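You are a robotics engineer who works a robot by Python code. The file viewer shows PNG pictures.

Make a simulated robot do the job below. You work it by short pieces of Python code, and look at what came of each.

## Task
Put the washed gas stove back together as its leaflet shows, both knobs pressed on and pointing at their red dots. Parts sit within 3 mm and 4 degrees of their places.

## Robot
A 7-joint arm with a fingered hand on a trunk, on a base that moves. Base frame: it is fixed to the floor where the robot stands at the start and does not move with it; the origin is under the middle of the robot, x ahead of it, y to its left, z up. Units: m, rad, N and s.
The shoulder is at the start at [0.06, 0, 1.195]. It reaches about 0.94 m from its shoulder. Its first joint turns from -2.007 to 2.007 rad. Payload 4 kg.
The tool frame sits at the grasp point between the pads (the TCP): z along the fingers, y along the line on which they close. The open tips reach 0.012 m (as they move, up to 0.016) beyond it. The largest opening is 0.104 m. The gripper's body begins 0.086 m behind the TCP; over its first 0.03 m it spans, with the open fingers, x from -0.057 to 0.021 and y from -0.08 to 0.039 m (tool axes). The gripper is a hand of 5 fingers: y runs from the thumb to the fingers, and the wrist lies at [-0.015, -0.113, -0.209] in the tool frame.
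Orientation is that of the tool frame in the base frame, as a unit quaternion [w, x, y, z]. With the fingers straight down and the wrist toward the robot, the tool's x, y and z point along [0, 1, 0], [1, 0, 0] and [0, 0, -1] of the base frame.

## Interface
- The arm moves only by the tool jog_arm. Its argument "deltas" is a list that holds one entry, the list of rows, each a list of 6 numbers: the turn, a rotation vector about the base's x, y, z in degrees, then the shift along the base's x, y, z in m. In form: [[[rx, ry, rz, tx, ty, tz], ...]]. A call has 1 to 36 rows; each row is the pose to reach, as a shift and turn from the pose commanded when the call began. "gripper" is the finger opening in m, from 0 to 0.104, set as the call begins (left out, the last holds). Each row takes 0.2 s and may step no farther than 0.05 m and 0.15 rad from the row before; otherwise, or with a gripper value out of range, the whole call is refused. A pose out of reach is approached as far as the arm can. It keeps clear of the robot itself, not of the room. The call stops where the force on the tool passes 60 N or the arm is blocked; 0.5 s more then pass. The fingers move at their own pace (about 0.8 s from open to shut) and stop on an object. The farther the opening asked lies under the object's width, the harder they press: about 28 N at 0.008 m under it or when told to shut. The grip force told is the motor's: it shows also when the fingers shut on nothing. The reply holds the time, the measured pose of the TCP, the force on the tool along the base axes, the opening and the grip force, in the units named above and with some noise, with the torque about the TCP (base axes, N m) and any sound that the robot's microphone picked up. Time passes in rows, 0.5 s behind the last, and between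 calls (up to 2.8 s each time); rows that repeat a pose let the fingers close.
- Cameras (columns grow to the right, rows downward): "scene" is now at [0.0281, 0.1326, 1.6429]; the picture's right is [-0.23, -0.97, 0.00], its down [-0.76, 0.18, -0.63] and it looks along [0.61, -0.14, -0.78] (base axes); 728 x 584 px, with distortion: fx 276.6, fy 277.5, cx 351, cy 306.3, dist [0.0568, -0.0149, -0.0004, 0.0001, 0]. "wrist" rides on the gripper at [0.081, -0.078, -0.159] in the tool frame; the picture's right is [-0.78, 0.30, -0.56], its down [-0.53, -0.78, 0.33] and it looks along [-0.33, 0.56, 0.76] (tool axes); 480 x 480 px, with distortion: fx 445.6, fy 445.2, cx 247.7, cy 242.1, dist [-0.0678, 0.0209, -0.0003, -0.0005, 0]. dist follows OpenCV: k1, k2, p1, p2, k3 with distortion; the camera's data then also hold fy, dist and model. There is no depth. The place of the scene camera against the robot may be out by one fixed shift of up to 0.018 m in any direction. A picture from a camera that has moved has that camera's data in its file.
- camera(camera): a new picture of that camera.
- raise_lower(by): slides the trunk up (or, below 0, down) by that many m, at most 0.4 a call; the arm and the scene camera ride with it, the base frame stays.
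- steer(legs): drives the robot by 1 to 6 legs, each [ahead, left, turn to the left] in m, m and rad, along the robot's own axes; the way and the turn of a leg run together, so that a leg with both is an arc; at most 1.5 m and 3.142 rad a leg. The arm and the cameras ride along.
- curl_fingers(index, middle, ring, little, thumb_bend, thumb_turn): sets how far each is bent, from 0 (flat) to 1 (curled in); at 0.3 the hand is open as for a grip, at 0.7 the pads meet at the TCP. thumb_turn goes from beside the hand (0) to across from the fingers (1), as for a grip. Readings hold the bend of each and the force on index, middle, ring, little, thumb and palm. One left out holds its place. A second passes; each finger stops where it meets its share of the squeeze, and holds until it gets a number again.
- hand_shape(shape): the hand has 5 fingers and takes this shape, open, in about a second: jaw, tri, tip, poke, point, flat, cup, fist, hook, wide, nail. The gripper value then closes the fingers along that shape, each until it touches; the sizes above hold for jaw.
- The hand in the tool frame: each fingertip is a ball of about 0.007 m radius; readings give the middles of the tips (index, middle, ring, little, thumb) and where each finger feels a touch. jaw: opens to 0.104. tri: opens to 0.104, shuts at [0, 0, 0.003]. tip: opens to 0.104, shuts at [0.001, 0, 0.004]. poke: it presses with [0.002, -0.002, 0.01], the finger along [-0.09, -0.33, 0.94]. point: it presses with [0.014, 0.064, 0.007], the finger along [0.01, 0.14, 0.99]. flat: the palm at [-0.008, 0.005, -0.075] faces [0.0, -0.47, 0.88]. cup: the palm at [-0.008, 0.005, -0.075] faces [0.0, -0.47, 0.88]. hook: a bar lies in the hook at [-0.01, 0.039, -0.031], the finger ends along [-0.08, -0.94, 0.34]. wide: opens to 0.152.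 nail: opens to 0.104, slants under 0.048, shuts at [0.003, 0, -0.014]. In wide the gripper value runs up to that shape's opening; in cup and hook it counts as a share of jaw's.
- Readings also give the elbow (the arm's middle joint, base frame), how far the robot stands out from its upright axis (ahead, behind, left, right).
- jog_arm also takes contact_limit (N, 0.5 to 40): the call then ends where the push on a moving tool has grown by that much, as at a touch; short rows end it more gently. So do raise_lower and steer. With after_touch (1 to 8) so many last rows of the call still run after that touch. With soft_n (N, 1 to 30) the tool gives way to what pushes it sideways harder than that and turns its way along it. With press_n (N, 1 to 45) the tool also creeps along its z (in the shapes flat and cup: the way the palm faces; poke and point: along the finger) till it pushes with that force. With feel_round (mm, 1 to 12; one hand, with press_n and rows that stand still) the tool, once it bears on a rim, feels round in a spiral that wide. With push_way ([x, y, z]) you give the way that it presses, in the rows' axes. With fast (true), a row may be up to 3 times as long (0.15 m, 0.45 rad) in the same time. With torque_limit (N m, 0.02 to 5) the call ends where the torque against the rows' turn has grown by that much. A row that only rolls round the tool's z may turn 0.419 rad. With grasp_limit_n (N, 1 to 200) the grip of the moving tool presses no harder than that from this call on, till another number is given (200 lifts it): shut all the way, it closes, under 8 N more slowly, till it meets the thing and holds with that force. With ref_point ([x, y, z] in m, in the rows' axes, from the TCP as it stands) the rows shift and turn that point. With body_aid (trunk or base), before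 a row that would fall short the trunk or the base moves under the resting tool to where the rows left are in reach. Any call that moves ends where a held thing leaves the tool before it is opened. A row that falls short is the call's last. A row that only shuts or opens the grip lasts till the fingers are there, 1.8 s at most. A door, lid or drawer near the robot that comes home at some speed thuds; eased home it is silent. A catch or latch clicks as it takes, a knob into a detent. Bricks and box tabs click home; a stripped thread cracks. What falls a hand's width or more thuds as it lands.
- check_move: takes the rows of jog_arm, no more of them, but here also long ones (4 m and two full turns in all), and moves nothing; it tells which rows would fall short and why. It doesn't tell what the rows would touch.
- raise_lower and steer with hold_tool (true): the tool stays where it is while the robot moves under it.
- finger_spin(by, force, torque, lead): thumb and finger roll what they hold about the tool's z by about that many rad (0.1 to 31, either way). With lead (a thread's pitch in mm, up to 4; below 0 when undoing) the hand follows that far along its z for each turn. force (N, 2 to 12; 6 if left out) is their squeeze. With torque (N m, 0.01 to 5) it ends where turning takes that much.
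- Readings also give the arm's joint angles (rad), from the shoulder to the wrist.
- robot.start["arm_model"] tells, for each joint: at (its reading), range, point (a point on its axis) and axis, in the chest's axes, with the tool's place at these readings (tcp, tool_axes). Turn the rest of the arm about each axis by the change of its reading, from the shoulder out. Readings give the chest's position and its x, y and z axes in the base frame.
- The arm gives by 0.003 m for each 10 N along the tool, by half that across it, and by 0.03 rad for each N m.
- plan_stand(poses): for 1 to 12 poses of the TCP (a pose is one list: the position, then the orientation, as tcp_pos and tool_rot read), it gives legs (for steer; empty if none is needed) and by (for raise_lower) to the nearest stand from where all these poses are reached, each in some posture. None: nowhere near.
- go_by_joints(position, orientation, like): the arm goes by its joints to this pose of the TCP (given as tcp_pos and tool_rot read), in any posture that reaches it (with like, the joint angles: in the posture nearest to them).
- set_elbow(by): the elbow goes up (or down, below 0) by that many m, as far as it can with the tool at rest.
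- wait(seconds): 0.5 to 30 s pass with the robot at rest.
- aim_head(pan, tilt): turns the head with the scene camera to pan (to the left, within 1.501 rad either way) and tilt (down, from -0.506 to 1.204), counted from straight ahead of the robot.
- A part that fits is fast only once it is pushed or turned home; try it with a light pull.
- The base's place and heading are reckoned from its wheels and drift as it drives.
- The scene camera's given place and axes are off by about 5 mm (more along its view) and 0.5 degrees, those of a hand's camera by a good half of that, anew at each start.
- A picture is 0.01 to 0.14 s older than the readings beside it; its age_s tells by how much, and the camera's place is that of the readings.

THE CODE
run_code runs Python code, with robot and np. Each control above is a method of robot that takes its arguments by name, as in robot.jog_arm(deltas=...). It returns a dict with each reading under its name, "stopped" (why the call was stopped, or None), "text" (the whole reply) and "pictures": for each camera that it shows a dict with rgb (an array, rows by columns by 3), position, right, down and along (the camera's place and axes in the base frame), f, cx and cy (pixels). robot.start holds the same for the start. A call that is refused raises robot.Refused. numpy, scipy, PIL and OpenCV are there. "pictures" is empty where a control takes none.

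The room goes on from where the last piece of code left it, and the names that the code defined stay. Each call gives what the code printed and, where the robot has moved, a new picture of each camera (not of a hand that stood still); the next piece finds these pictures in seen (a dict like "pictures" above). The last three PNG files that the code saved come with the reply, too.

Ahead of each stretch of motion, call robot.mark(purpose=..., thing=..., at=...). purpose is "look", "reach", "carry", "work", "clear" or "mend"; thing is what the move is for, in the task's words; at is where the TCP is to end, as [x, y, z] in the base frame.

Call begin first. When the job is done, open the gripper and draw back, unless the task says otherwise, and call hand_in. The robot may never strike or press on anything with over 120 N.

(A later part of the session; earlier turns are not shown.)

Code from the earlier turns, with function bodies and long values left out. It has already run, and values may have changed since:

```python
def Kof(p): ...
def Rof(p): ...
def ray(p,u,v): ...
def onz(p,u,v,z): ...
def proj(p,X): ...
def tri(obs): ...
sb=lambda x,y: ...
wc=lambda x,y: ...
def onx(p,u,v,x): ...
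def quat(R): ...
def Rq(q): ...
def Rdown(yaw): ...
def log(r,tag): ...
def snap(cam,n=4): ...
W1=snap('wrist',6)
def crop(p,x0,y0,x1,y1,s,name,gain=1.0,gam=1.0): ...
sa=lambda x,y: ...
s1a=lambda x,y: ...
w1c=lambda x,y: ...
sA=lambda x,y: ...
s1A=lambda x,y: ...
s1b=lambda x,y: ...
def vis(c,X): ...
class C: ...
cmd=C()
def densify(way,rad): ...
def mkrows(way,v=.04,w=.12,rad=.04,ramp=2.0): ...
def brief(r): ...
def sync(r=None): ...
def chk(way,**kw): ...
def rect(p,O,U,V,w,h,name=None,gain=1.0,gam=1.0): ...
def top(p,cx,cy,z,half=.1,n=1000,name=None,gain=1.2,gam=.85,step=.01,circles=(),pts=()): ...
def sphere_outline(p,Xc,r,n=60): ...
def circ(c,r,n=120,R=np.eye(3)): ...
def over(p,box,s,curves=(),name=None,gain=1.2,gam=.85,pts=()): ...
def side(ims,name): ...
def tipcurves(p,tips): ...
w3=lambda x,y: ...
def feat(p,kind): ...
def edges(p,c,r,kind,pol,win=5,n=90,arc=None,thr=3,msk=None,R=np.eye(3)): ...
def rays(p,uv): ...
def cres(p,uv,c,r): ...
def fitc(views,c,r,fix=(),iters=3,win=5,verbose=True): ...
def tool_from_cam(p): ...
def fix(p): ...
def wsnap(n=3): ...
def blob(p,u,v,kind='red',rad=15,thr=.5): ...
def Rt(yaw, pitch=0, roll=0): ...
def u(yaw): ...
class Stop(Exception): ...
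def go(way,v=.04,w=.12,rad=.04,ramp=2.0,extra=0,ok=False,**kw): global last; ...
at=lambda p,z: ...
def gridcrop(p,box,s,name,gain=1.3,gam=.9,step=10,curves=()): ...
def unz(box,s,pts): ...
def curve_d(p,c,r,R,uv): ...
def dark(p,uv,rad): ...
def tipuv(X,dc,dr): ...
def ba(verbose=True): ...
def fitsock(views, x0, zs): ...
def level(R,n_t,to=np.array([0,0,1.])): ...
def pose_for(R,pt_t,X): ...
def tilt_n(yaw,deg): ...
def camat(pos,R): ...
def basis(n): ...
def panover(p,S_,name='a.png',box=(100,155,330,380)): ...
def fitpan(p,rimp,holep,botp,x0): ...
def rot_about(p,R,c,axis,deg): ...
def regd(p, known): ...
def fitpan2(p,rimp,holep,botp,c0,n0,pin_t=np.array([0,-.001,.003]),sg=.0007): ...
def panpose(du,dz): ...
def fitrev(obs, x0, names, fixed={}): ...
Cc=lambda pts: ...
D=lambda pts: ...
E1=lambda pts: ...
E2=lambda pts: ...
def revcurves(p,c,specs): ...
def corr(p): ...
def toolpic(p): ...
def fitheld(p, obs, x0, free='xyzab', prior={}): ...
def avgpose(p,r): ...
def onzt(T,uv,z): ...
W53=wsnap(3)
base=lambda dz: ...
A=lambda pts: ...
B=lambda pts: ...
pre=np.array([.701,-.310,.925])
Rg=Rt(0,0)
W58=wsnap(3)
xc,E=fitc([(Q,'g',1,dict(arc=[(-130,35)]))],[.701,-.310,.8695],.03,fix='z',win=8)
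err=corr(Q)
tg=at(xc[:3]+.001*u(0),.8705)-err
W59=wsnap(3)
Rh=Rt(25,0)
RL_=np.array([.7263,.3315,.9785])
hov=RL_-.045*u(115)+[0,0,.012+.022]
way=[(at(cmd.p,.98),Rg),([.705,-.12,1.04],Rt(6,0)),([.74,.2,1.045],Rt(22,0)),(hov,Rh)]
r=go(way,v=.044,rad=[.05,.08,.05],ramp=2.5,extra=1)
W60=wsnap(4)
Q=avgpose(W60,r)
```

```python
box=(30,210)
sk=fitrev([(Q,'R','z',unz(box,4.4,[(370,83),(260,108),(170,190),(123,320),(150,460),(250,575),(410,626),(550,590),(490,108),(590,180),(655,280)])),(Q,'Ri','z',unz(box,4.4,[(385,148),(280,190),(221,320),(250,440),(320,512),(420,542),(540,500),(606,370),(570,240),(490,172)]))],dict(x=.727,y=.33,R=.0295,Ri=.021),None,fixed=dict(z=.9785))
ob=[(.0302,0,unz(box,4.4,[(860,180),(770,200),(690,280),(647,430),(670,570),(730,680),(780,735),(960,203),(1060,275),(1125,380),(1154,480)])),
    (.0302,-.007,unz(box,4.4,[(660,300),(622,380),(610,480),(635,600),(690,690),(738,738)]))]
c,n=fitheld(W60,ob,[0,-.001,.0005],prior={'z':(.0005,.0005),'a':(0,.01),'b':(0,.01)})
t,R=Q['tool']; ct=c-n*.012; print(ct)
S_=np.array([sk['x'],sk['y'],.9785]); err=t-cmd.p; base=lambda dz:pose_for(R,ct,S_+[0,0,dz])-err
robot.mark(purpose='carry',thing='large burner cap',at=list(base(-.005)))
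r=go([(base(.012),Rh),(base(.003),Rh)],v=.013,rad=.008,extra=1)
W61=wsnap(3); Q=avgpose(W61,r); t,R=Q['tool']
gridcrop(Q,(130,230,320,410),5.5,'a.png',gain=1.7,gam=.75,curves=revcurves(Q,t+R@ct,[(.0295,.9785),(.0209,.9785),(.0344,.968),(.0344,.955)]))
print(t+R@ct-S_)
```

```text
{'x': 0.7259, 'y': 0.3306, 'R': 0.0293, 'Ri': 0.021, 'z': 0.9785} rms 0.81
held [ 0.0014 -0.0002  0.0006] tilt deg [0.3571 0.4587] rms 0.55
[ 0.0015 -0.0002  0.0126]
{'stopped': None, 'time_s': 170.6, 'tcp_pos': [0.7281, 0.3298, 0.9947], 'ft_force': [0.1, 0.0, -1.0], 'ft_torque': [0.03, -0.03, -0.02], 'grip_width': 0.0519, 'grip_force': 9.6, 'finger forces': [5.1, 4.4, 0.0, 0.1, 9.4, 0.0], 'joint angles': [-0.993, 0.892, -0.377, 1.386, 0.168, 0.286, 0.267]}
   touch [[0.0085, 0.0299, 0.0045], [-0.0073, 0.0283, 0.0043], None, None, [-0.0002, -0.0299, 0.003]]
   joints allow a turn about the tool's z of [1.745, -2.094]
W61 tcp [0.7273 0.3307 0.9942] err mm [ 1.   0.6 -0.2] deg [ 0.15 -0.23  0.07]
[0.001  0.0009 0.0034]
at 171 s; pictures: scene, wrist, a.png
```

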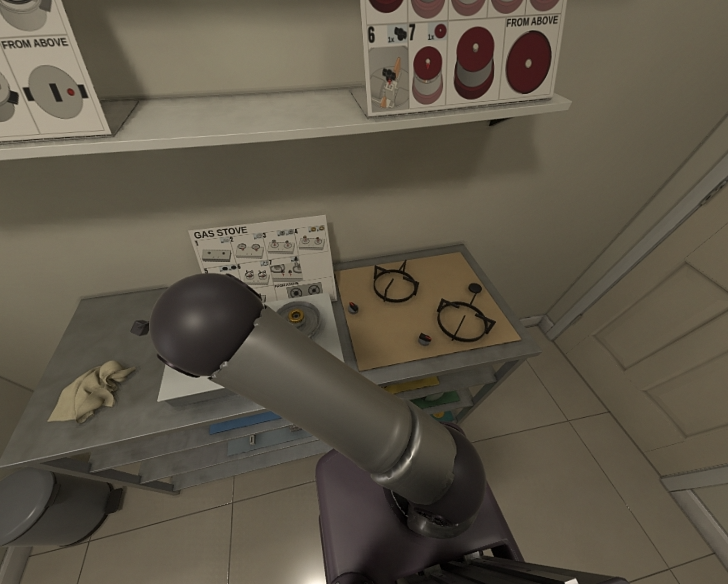

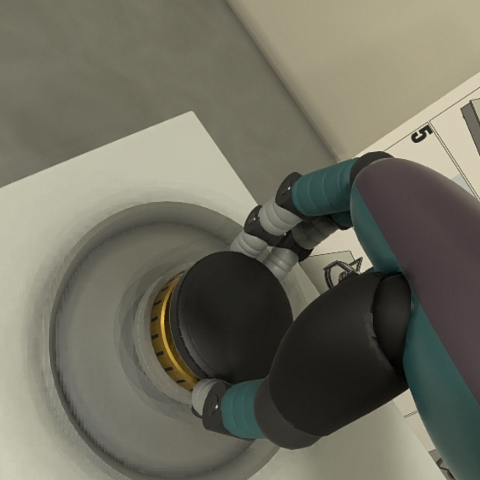

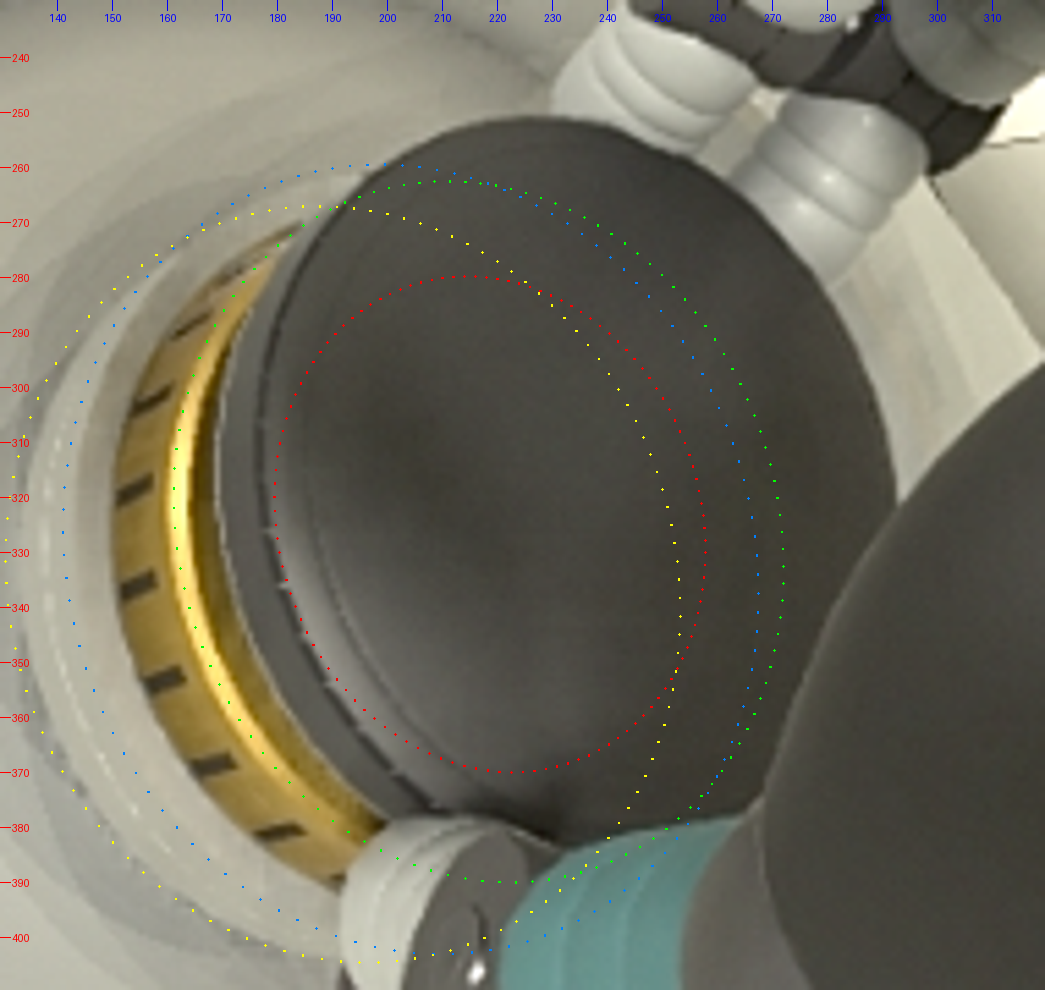

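```python
r=go([(cmd.p+[-.0004,0,-.012],Rh)],v=.002,ramp=1,contact_limit=3.5,ok=True)
W62=wsnap(3); Q=avgpose(W62,r); t,R=Q['tool']; print(t+R@ct-S_)
gridcrop(Q,(130,230,320,410),5.5,'a.png',gain=1.7,gam=.75)
```

```text
{'stopped': None, 'time_s': 172.3, 'tcp_pos': [0.7272, 0.3301, 0.9839], 'ft_force': [0.3, 0.6, -0.2], 'ft_torque': [0.02, 0.0, -0.01], 'grip_width': 0.0519, 'grip_force': 10.0, 'finger forces': [5.3, 4.7, 0.0, 0.0, 9.5, 0.0], 'joint angles': [-0.993, 0.911, -0.374, 1.386, 0.169, 0.267, 0.271]}
   touch [[0.0084, 0.0292, 0.0039], [-0.0081, 0.0284, 0.0043], None, None, [-0.0002, -0.029, 0.0036]]
   joints allow a turn about the tool's z of [1.745, -2.094]
W62 tcp [0.7264 0.3306 0.9846] err mm [0.5 0.6 2.1] deg [ 0.18 -0.31  0.03]
[ 0.0001  0.001  -0.0069]
at 172 s; pictures: scene, wrist, a.png
```

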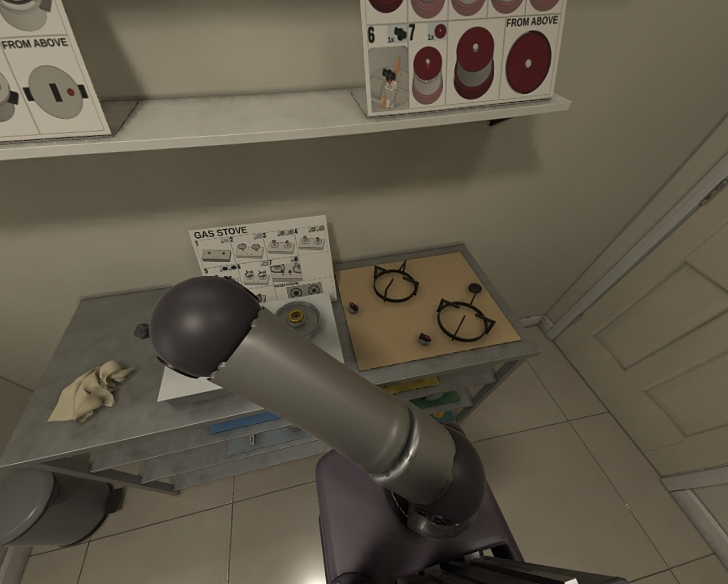

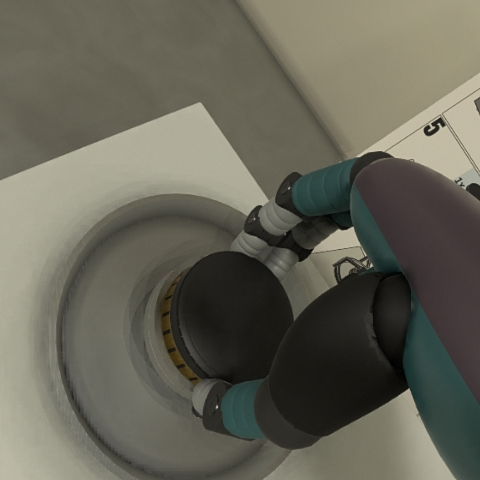

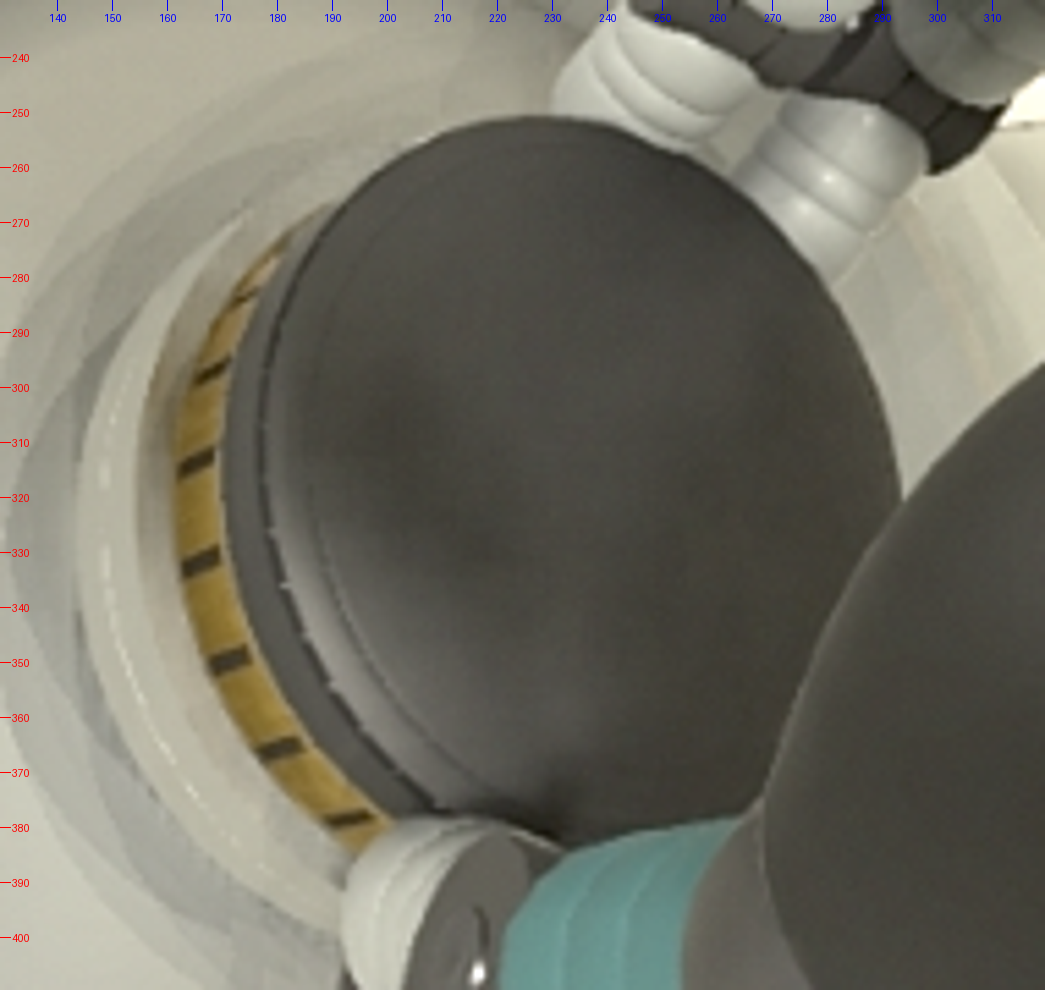

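```python
robot.mark(purpose='clear',thing='large burner cap',at=list(cmd.p))
r=robot.jog_arm(deltas=[[[0,0,0,0,0,0.001]]],gripper=0.072); brief(r); cmd.p=cmd.p+[0,0,.001]
W63=wsnap(3)
gridcrop(W63,(130,230,320,410),5.5,'b.png',gain=1.7,gam=.75)
pre=np.array([.784,-.577,.928]); Rg=Rt(-18,0)
way=[(at(cmd.p,1.035),cmd.R),([.73,.15,1.05],Rt(18,0)),([.78,-.52,1.03],Rt(-16,0)),(pre,Rg)]
robot.mark(purpose='reach',thing='small burner cap',at=list(pre))
r=go(way,v=.047,rad=[.025,.08,.06],gripper=.068,extra=1)
W64=wsnap(3); Q=avgpose(W64,r)
xc,E=fitc([(Q,'g',1,dict(arc=[(-150,15)]))],[.784,-.577,.8695],.0232,fix='z',win=8)
gridcrop(Q,(100,250,270,420),6,'a.png',gain=2,gam=.7,curves=revcurves(Q,xc,[(.0232,.8695),(.0232,.8625)]))
```

```text
{'stopped': None, 'time_s': 173.2, 'tcp_pos': [0.7274, 0.3302, 0.9824], 'ft_force': [-0.6, -0.3, 0.0], 'ft_torque': [0.02, 0.01, -0.02], 'grip_width': 0.0724, 'grip_force': 0.1, 'finger forces': [0.0, 0.0, 0.0, 0.1, 0.1, 0.0], 'joint angles': [-0.991, 0.913, -0.372, 1.386, 0.169, 0.267, 0.269]}
   joints allow a turn about the tool's z of [1.745, -2.094]
W63 tcp [0.7271 0.331  0.9842] err mm [1.2 1.  0.8] deg [ 0.1  -0.22  0.03]
{'stopped': None, 'time_s': 179.5, 'tcp_pos': [0.7844, -0.5725, 0.9249], 'ft_force': [0.2, -0.2, 0.0], 'ft_torque': [0.01, 0.03, 0.0], 'grip_width': 0.0689, 'grip_force': 0.0, 'finger forces': [0.0, 0.1, 0.0, 0.0, 0.0, 0.0], 'joint angles': [0.939, 1.208, 0.29, 0.946, 0.183, 0.456, -0.735]}
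   joints allow a turn about the tool's z of [1.745, -0.698]
W64 tcp [ 0.7852 -0.5738  0.9264] err mm [ 1.2  3.2 -1.6] deg [ 0.28 -0.22  0.16]
fit [ 0.7799 -0.5757  0.8695  0.0232] n [41] med 0.08
at 180 s; pictures: scene, wrist, b.png, a.png
```

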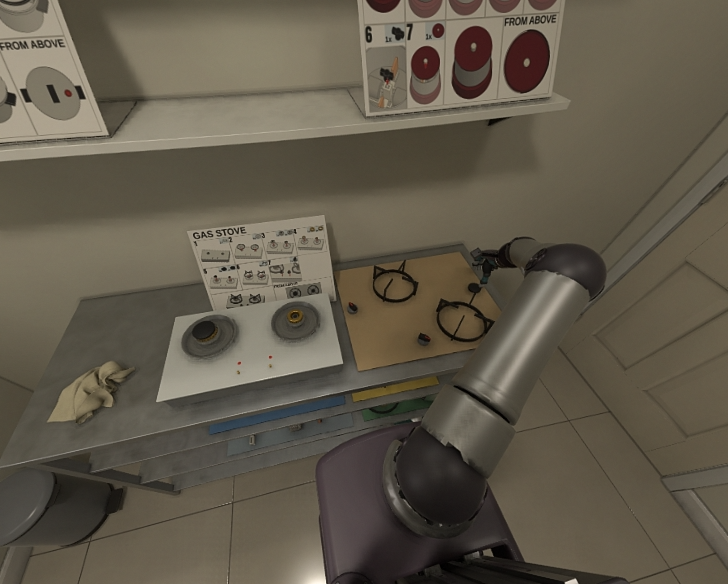

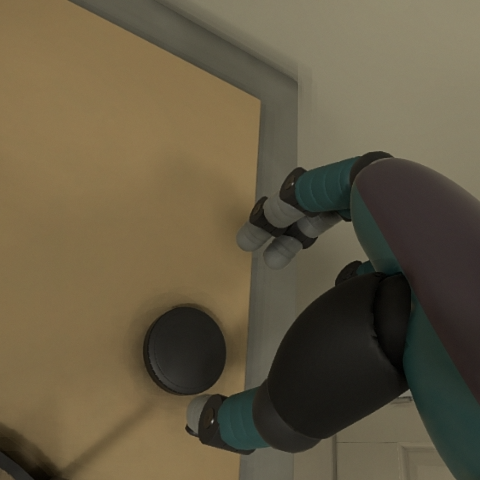

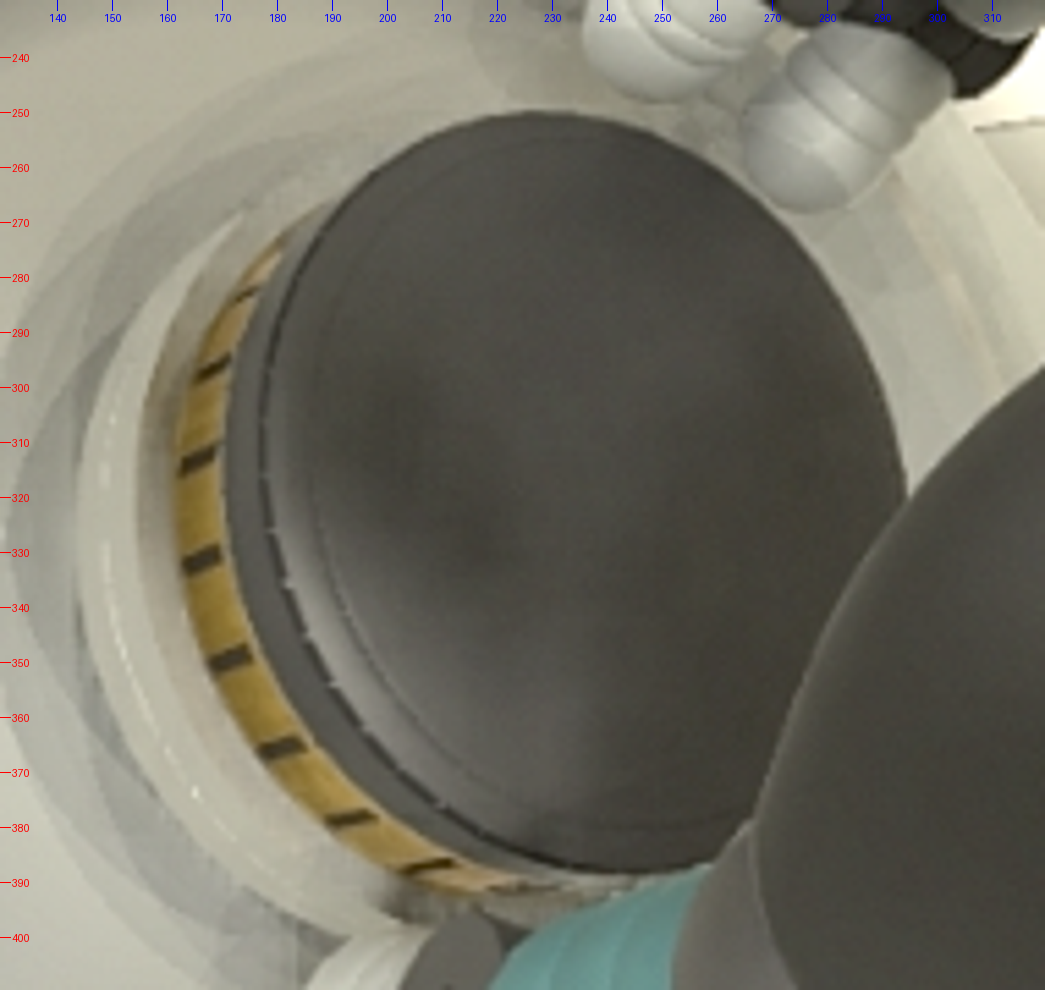

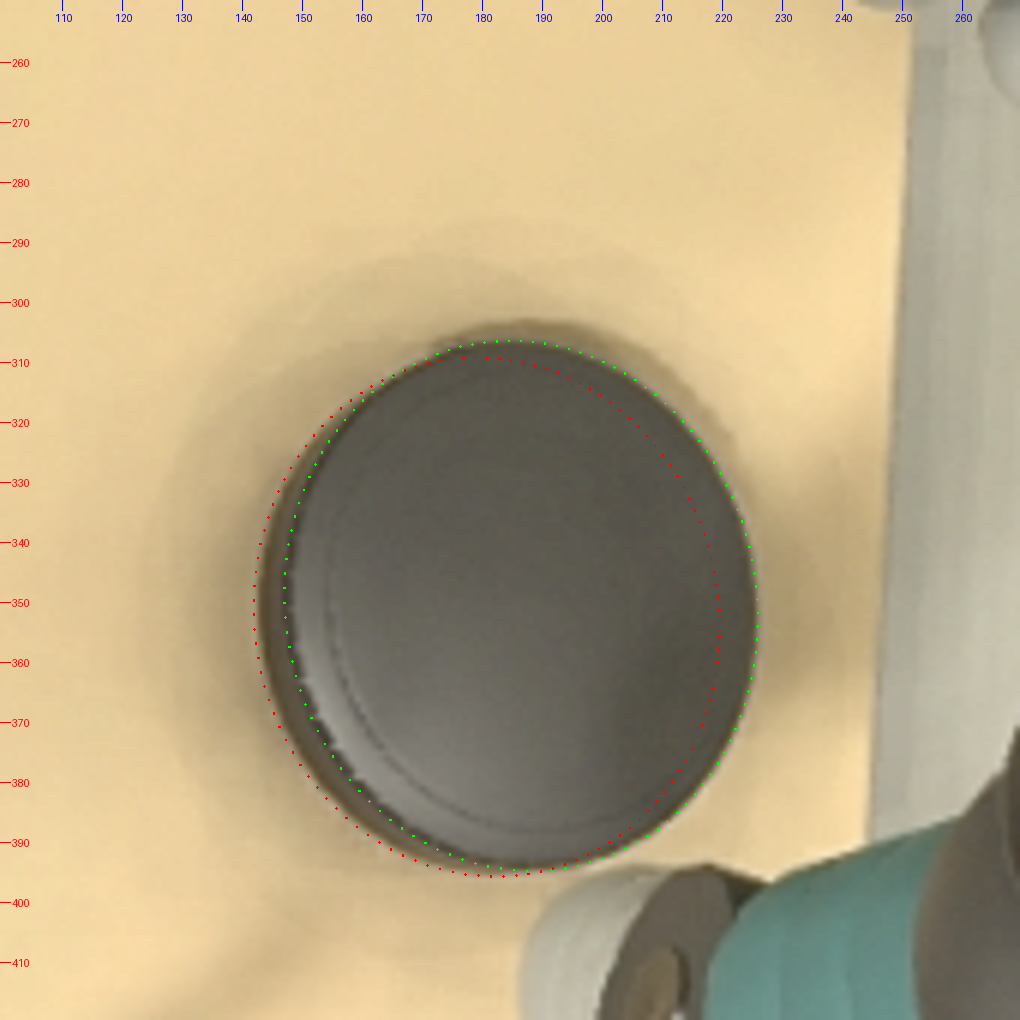

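```python
err=corr(Q); tg=at(xc[:3]+.001*u(-18),.8703)-err
robot.mark(purpose='reach',thing='small burner cap',at=list(tg))
r=go([(at(tg,.9),Rg),(tg+[0,0,.008],Rg)],v=.016,rad=.01,ramp=1.5)
r=go([(tg,Rg)],v=.004,ramp=1,contact_limit=2.5,ok=True)
r=robot.jog_arm(deltas=[[[0]*6]],gripper=0.030,grasp_limit_n=10); brief(r); print(r['fingertips'])
W65=wsnap(3)
gridcrop(W65,(170,250,320,400),6,'a.png',gain=2,gam=.7)
```

```text
{'stopped': None, 'time_s': 181.0, 'tcp_pos': [0.7802, -0.5775, 0.8797], 'ft_force': [-0.1, 0.3, 0.6], 'ft_torque': [-0.01, 0.02, 0.02], 'grip_width': 0.0689, 'grip_force': 0.0, 'finger forces': [0.1, 0.1, 0.0, 0.0, 0.0, 0.1], 'joint angles': [0.958, 1.3, 0.314, 0.911, 0.18, 0.408, -0.784]}
   joints allow a turn about the tool's z of [1.745, -0.698]
{'stopped': None, 'time_s': 182.3, 'tcp_pos': [0.7818, -0.5799, 0.8717], 'ft_force': [-0.2, 0.2, -0.3], 'ft_torque': [-0.01, 0.02, -0.01], 'grip_width': 0.0689, 'grip_force': 0.0, 'finger forces': [0.0, 0.1, 0.0, 0.0, 0.1, 0.0], 'joint angles': [0.956, 1.323, 0.316, 0.892, 0.18, 0.408, -0.789]}
   joints allow a turn about the tool's z of [1.745, -0.698]
{'stopped': None, 'time_s': 184.0, 'tcp_pos': [0.7819, -0.5796, 0.8712], 'ft_force': [-0.6, -0.3, 1.2], 'ft_torque': [-0.05, -0.01, 0.0], 'grip_width': 0.0383, 'grip_force': 7.3, 'finger forces': [4.1, 2.9, 0.0, 0.0, 6.6, 0.0], 'joint angles': [0.956, 1.323, 0.316, 0.894, 0.18, 0.407, -0.787]}
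   mean force [-0.01, -0.09, -0.06]
   touch [[0.0081, 0.0212, 0.0038], [-0.0062, 0.019, 0.0036], None, None, [0.0007, -0.0243, 0.0033]]
   joints allow a turn about the tool's z of [1.745, -0.698]
[[0.0092, 0.0255, 0.004], [-0.0092, 0.0234, 0.0039], [-0.0251, -0.0071, -0.0638], [-0.035, -0.0081, -0.0685], [0.0006, -0.029, 0.0031]]
W65 tcp [ 0.7809 -0.5804  0.8714] err mm [ 0.9 -0.4 -1.2] deg [ 0.3  -0.17  0.13]
at 184 s; pictures: scene, wrist, a.png
```

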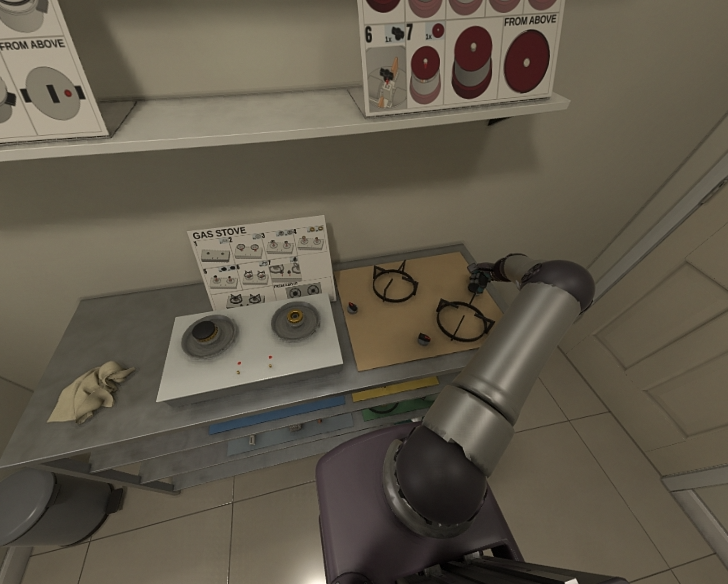

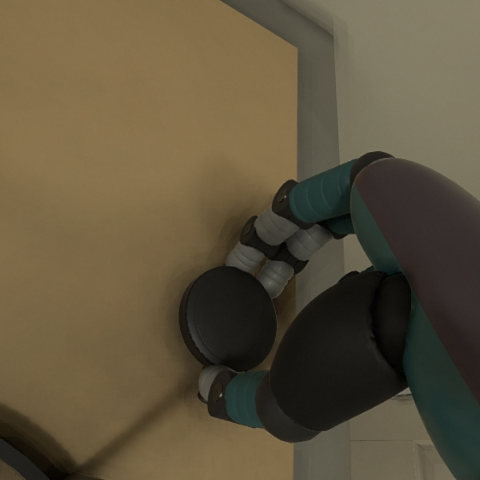

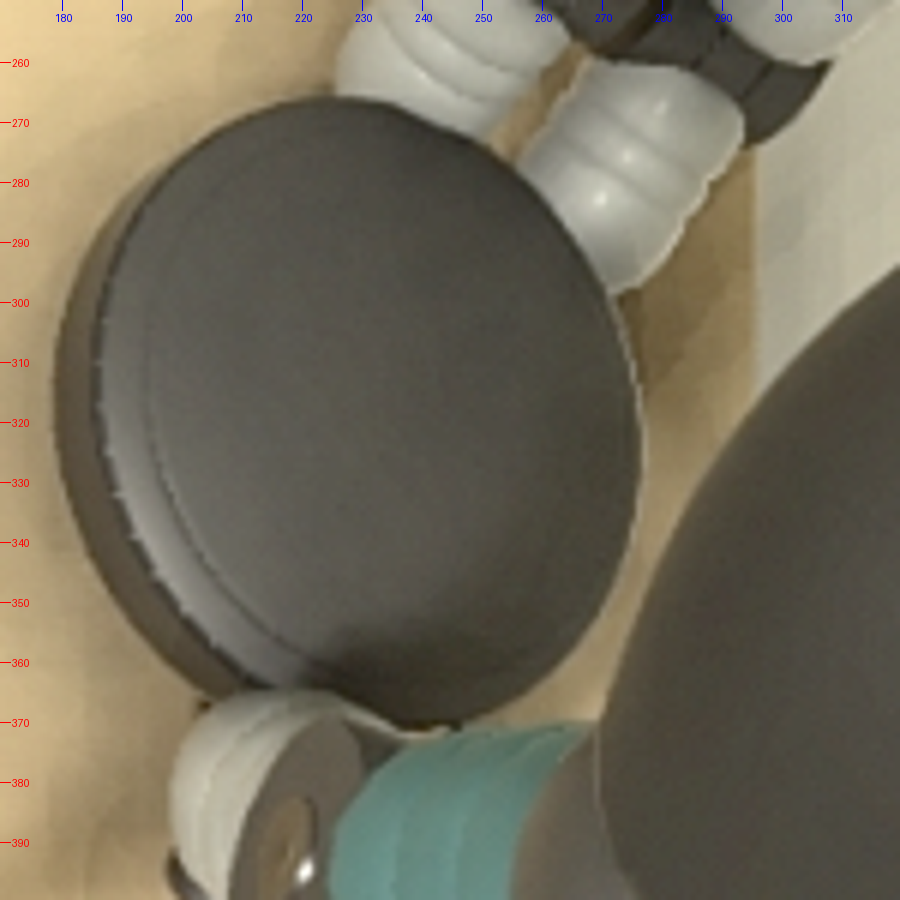

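```python
Rh=Rt(10,0); RR_=np.array([.7235,.0795,.9785])
hov=RR_-.040*u(100)+[0,0,.013+.022]
way=[(at(cmd.p,.99),Rg),([.76,-.38,1.04],Rt(-8,0)),([.735,-.06,1.04],Rh),(hov,Rh)]
robot.mark(purpose='carry',thing='small burner cap',at=list(hov))
r=go(way,v=.044,rad=[.05,.08,.05],ramp=2.5,extra=1)
W66=wsnap(4); Q=avgpose(W66,r)
gridcrop(Q,(60,220,300,390),5,'a.png',gain=1.7,gam=.75,curves=revcurves(Q,RR_,[(.0224,.9785),(.014,.9785)]))
```

```text
{'stopped': None, 'time_s': 189.4, 'tcp_pos': [0.7309, 0.0399, 1.0121], 'ft_force': [-0.1, -0.2, -1.0], 'ft_torque': [0.0, -0.03, 0.02], 'grip_width': 0.037, 'grip_force': 10.4, 'finger forces': [5.8, 4.2, 0.0, 0.0, 9.4, 0.0], 'joint angles': [-0.41, 0.538, -0.162, 1.932, 0.258, 0.035, -0.126]}
   touch [[0.0078, 0.0225, 0.0041], [-0.0056, 0.0199, 0.0041], None, None, [0.001, -0.0235, 0.0027]]
   joints allow a turn about the tool's z of [3.316, -3.665]
W66 tcp [0.7321 0.0399 1.0129] err mm [ 1.6 -0.2 -0.6] deg [ 0.15 -0.04  0.14]
at 189 s; pictures: scene, wrist, a.png
```

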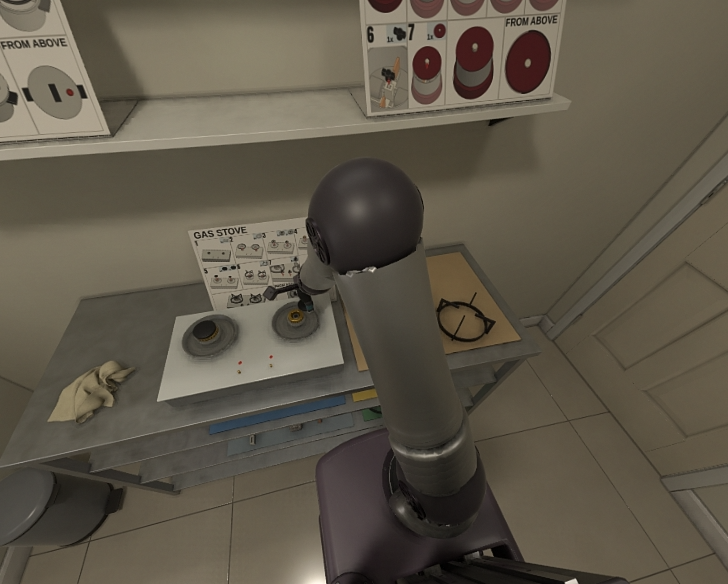

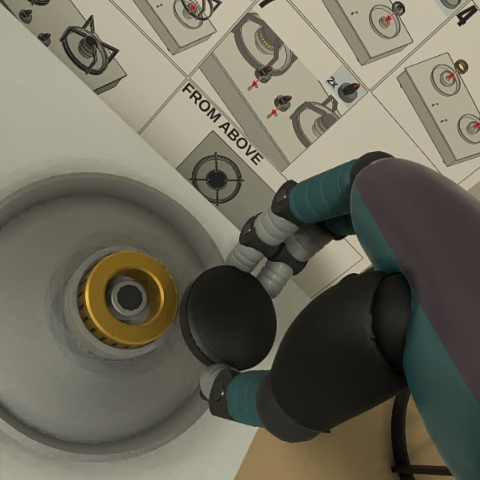

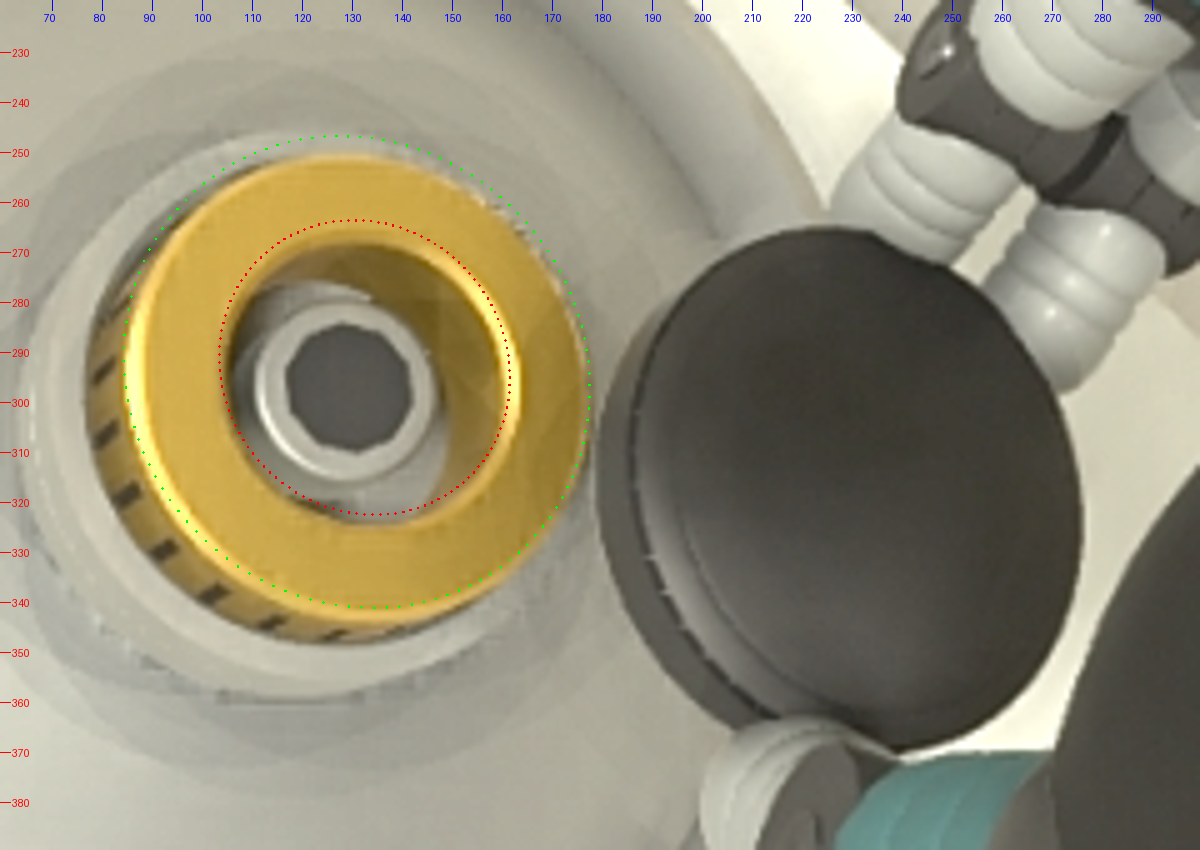

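```python
box=(60,220); ZR=.978
sk=fitrev([(Q,'R','z',unz(box,5,[(345,153),(250,178),(165,250),(122,370),(150,500),(240,590),(370,626),(490,590),(565,510),(590,400),(560,285),(480,197)])),(Q,'Ri','z',unz(box,5,[(360,238),(280,265),(227,360),(250,455),(310,510),(380,528),(470,490),(514,390),(490,310),(430,255)]))],dict(x=.723,y=.079,R=.0224,Ri=.014),None,fixed=dict(z=ZR))
ob=[(.0231,0,unz(box,5,[(825,225),(740,245),(665,320),(630,460),(655,580),(715,675),(770,720),(920,252),(1000,320),(1060,420),(1084,530),(1055,650),(990,720),(920,750)])),
    (.0231,-.007,unz(box,5,[(640,325),(605,400),(594,490),(615,590),(670,675),(728,725)]))]
c,n=fitheld(W66,ob,[0,-.001,.001],prior={'z':(.0012,.0005),'a':(0,.01),'b':(0,.01)})
t,R=Q['tool']; ct=c-n*.012; print(ct)
S_=np.array([sk['x'],sk['y'],ZR]); err=t-cmd.p; base=lambda dz:pose_for(R,ct,S_+[0,0,dz])-err
robot.mark(purpose='carry',thing='small burner cap',at=list(base(-.005)))
r=go([(base(.012),Rh),(base(.003),Rh)],v=.013,rad=.008,extra=1)
W67=wsnap(3); Q=avgpose(W67,r); t,R=Q['tool']
gridcrop(Q,(140,245,300,395),6.5,'a.png',gain=1.7,gam=.75,curves=revcurves(Q,t+R@ct,[(.0224,ZR),(.027,.968),(.027,.955)]))
print(t+R@ct-S_)
```

```text
{'x': 0.7226, 'y': 0.0783, 'R': 0.0224, 'Ri': 0.0138, 'z': 0.978} rms 0.67
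held [ 0.0037 -0.0007  0.0013] tilt deg [0.2951 0.0225] rms 0.5
[ 0.0037 -0.0008  0.0133]
{'stopped': None, 'time_s': 191.1, 'tcp_pos': [0.7234, 0.0744, 0.9943], 'ft_force': [0.8, 0.3, -1.0], 'ft_torque': [0.0, 0.0, 0.04], 'grip_width': 0.0365, 'grip_force': 9.4, 'finger forces': [5.7, 3.5, 0.0, 0.1, 9.2, 0.1], 'joint angles': [-0.564, 0.597, -0.248, 1.922, 0.298, 0.002, -0.063]}
   touch [[0.0079, 0.0224, 0.0038], [-0.0068, 0.0188, 0.0036], None, None, [0.0006, -0.024, 0.0028]]
   joints allow a turn about the tool's z of [3.142, -3.665]
W67 tcp [0.7247 0.0743 0.9955] err mm [ 1.7 -0.8  0.1] deg [ 0.14 -0.02  0.04]
[ 0.0001 -0.0005  0.0036]
at 191 s; pictures: scene, wrist, a.png
```

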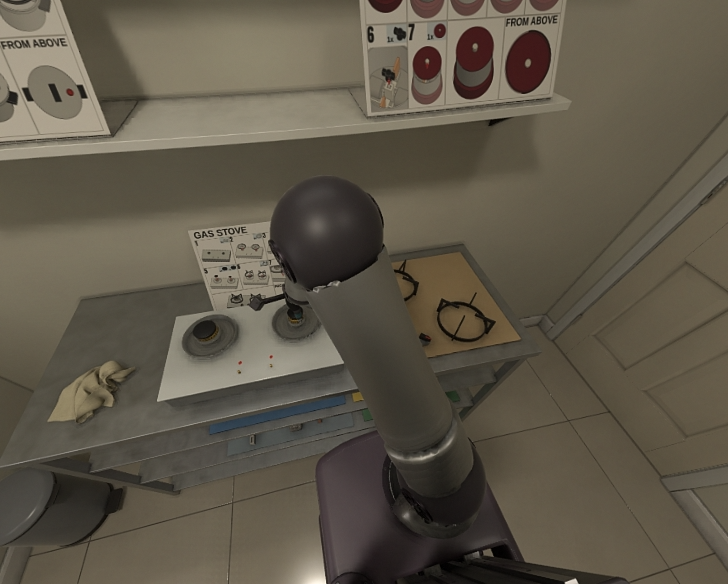

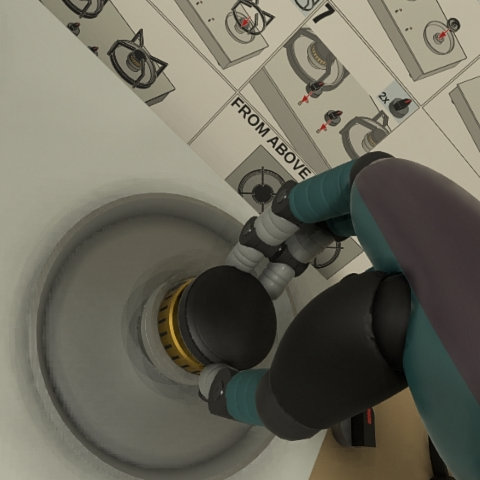

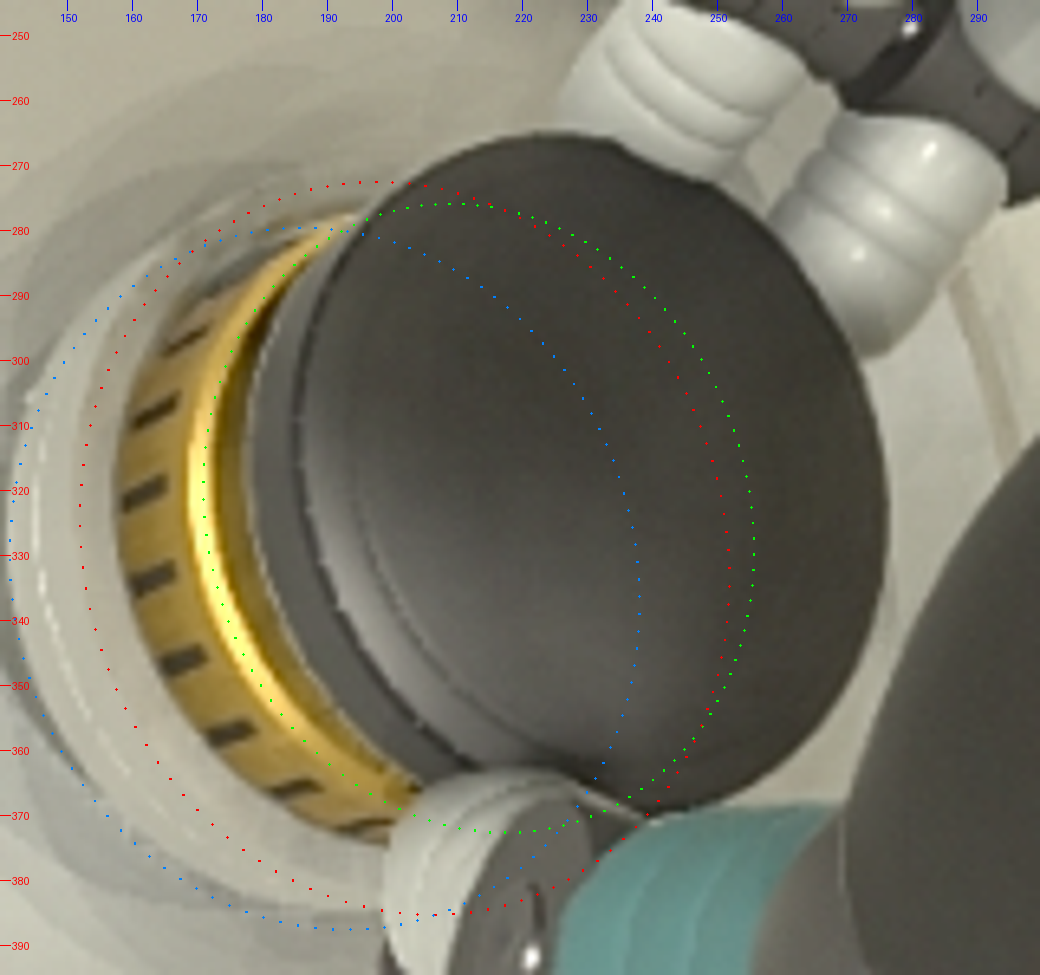

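```python
d=Rh@np.array([.0009,.0001,0])
r=go([(cmd.p+d+[0,0,-.001],Rh),(cmd.p+d+[0,0,-.0115],Rh)],v=.002,rad=.0005,ramp=1,contact_limit=3.5,ok=True)
W68=wsnap(3); Q=avgpose(W68,r); t,R=Q['tool']; print(t+R@ct-S_)
gridcrop(Q,(140,245,300,395),6.5,'a.png',gain=1.7,gam=.75)
```

```text
{'stopped': "stopped in row 7: the force on the tool changed by as much as was asked; the commanded pose now lies on the row's line, as far along as the tool got", 'time_s': 193.2, 'tcp_pos': [0.7232, 0.0767, 0.9857], 'ft_force': [-0.1, -1.8, 1.2], 'ft_torque': [0.0, 0.04, -0.02], 'grip_width': 0.0366, 'grip_force': 10.2, 'finger forces': [6.1, 3.6, 0.0, 0.1, 9.7, 0.0], 'joint angles': [-0.559, 0.618, -0.234, 1.92, 0.298, -0.017, -0.059]}
   touch [[0.008, 0.0217, 0.0038], [-0.0075, 0.0199, 0.0041], None, None, [0.0017, -0.024, 0.0031]]
   joints allow a turn about the tool's z of [3.142, -3.665]
   stopped in row 7 the force on the tool changed by as much as was asked; the commanded pose now lies on the row's line, as far along as the tool got
W68 tcp [0.7241 0.0757 0.986 ] err mm [0. 0. 0.] deg [-0. -0.  0.]
[-0.0004  0.0014 -0.0055]
at 193 s; pictures: scene, wrist, a.png
```

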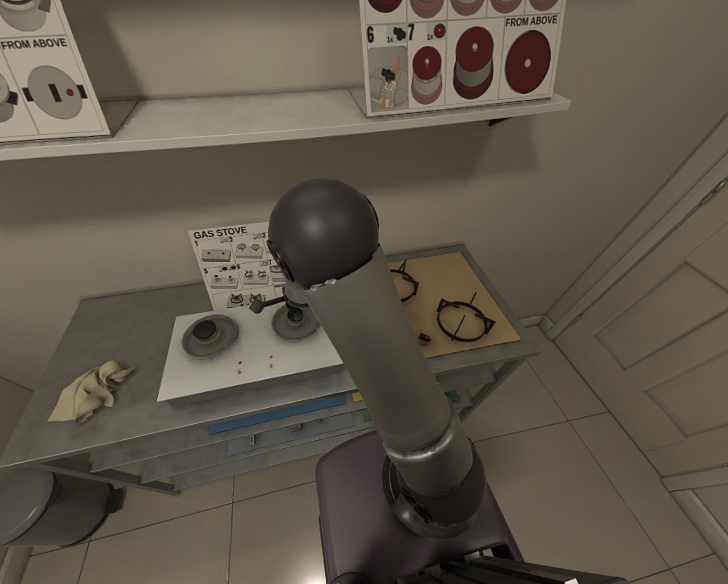

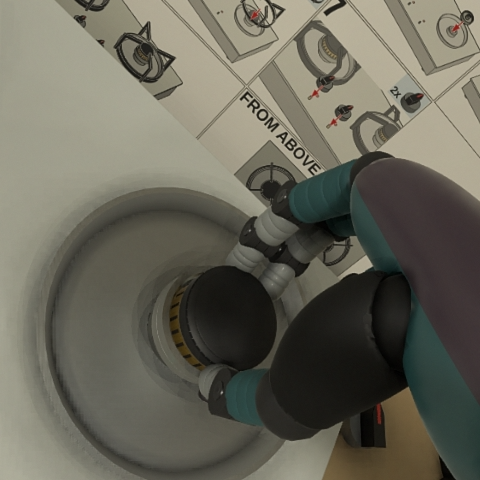

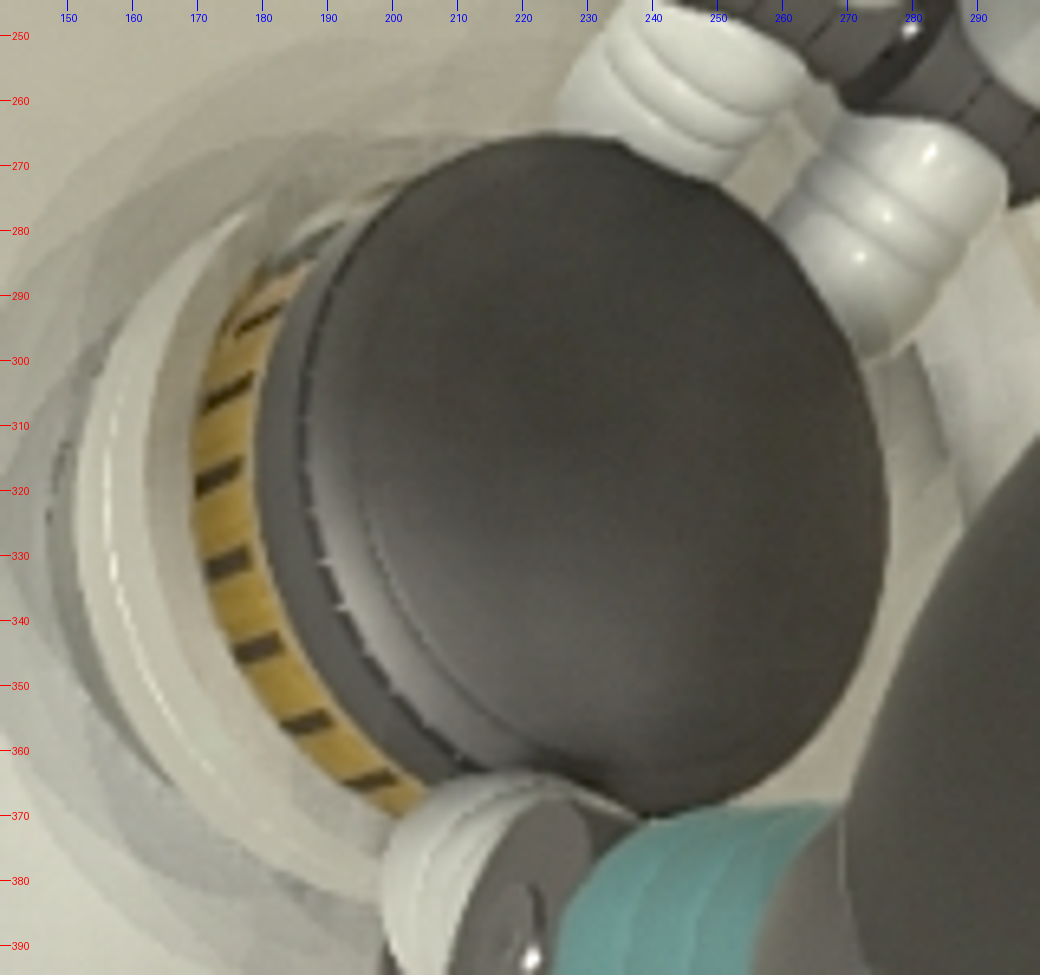

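```python
robot.mark(purpose='clear',thing='small burner cap',at=list(cmd.p))
r=robot.jog_arm(deltas=[[[0,0,0,0,0,0.001]]],gripper=0.056); brief(r); cmd.p=cmd.p+[0,0,.001]
W69=wsnap(3)
gridcrop(W58,(120,0,400,245),4.5,'a.png',gain=2.2,gam=.7,step=20)
gridcrop(W53,(0,0,220,390),3.2,'b.png',gain=2.2,gam=.7,step=20)
gridcrop(W1,(55,85,215,250),7,'c.png',gain=2.2,gam=.7,step=20)
```

```text
{'stopped': None, 'time_s': 194.1, 'tcp_pos': [0.7237, 0.0756, 0.9865], 'ft_force': [-0.1, 0.3, -0.2], 'ft_torque': [-0.02, 0.0, 0.01], 'grip_width': 0.0548, 'grip_force': 0.1, 'finger forces': [0.0, 0.0, 0.0, 0.1, 0.0, 0.1], 'joint angles': [-0.552, 0.616, -0.23, 1.92, 0.297, -0.019, -0.061]}
   joints allow a turn about the tool's z of [3.142, -3.665]
W69 tcp [0.7231 0.0764 0.9858] err mm [-1.   0.6 -1.2] deg [-0.09 -0.06  0.12]
at 194 s; pictures: scene, wrist, a.png, b.png, c.png
```

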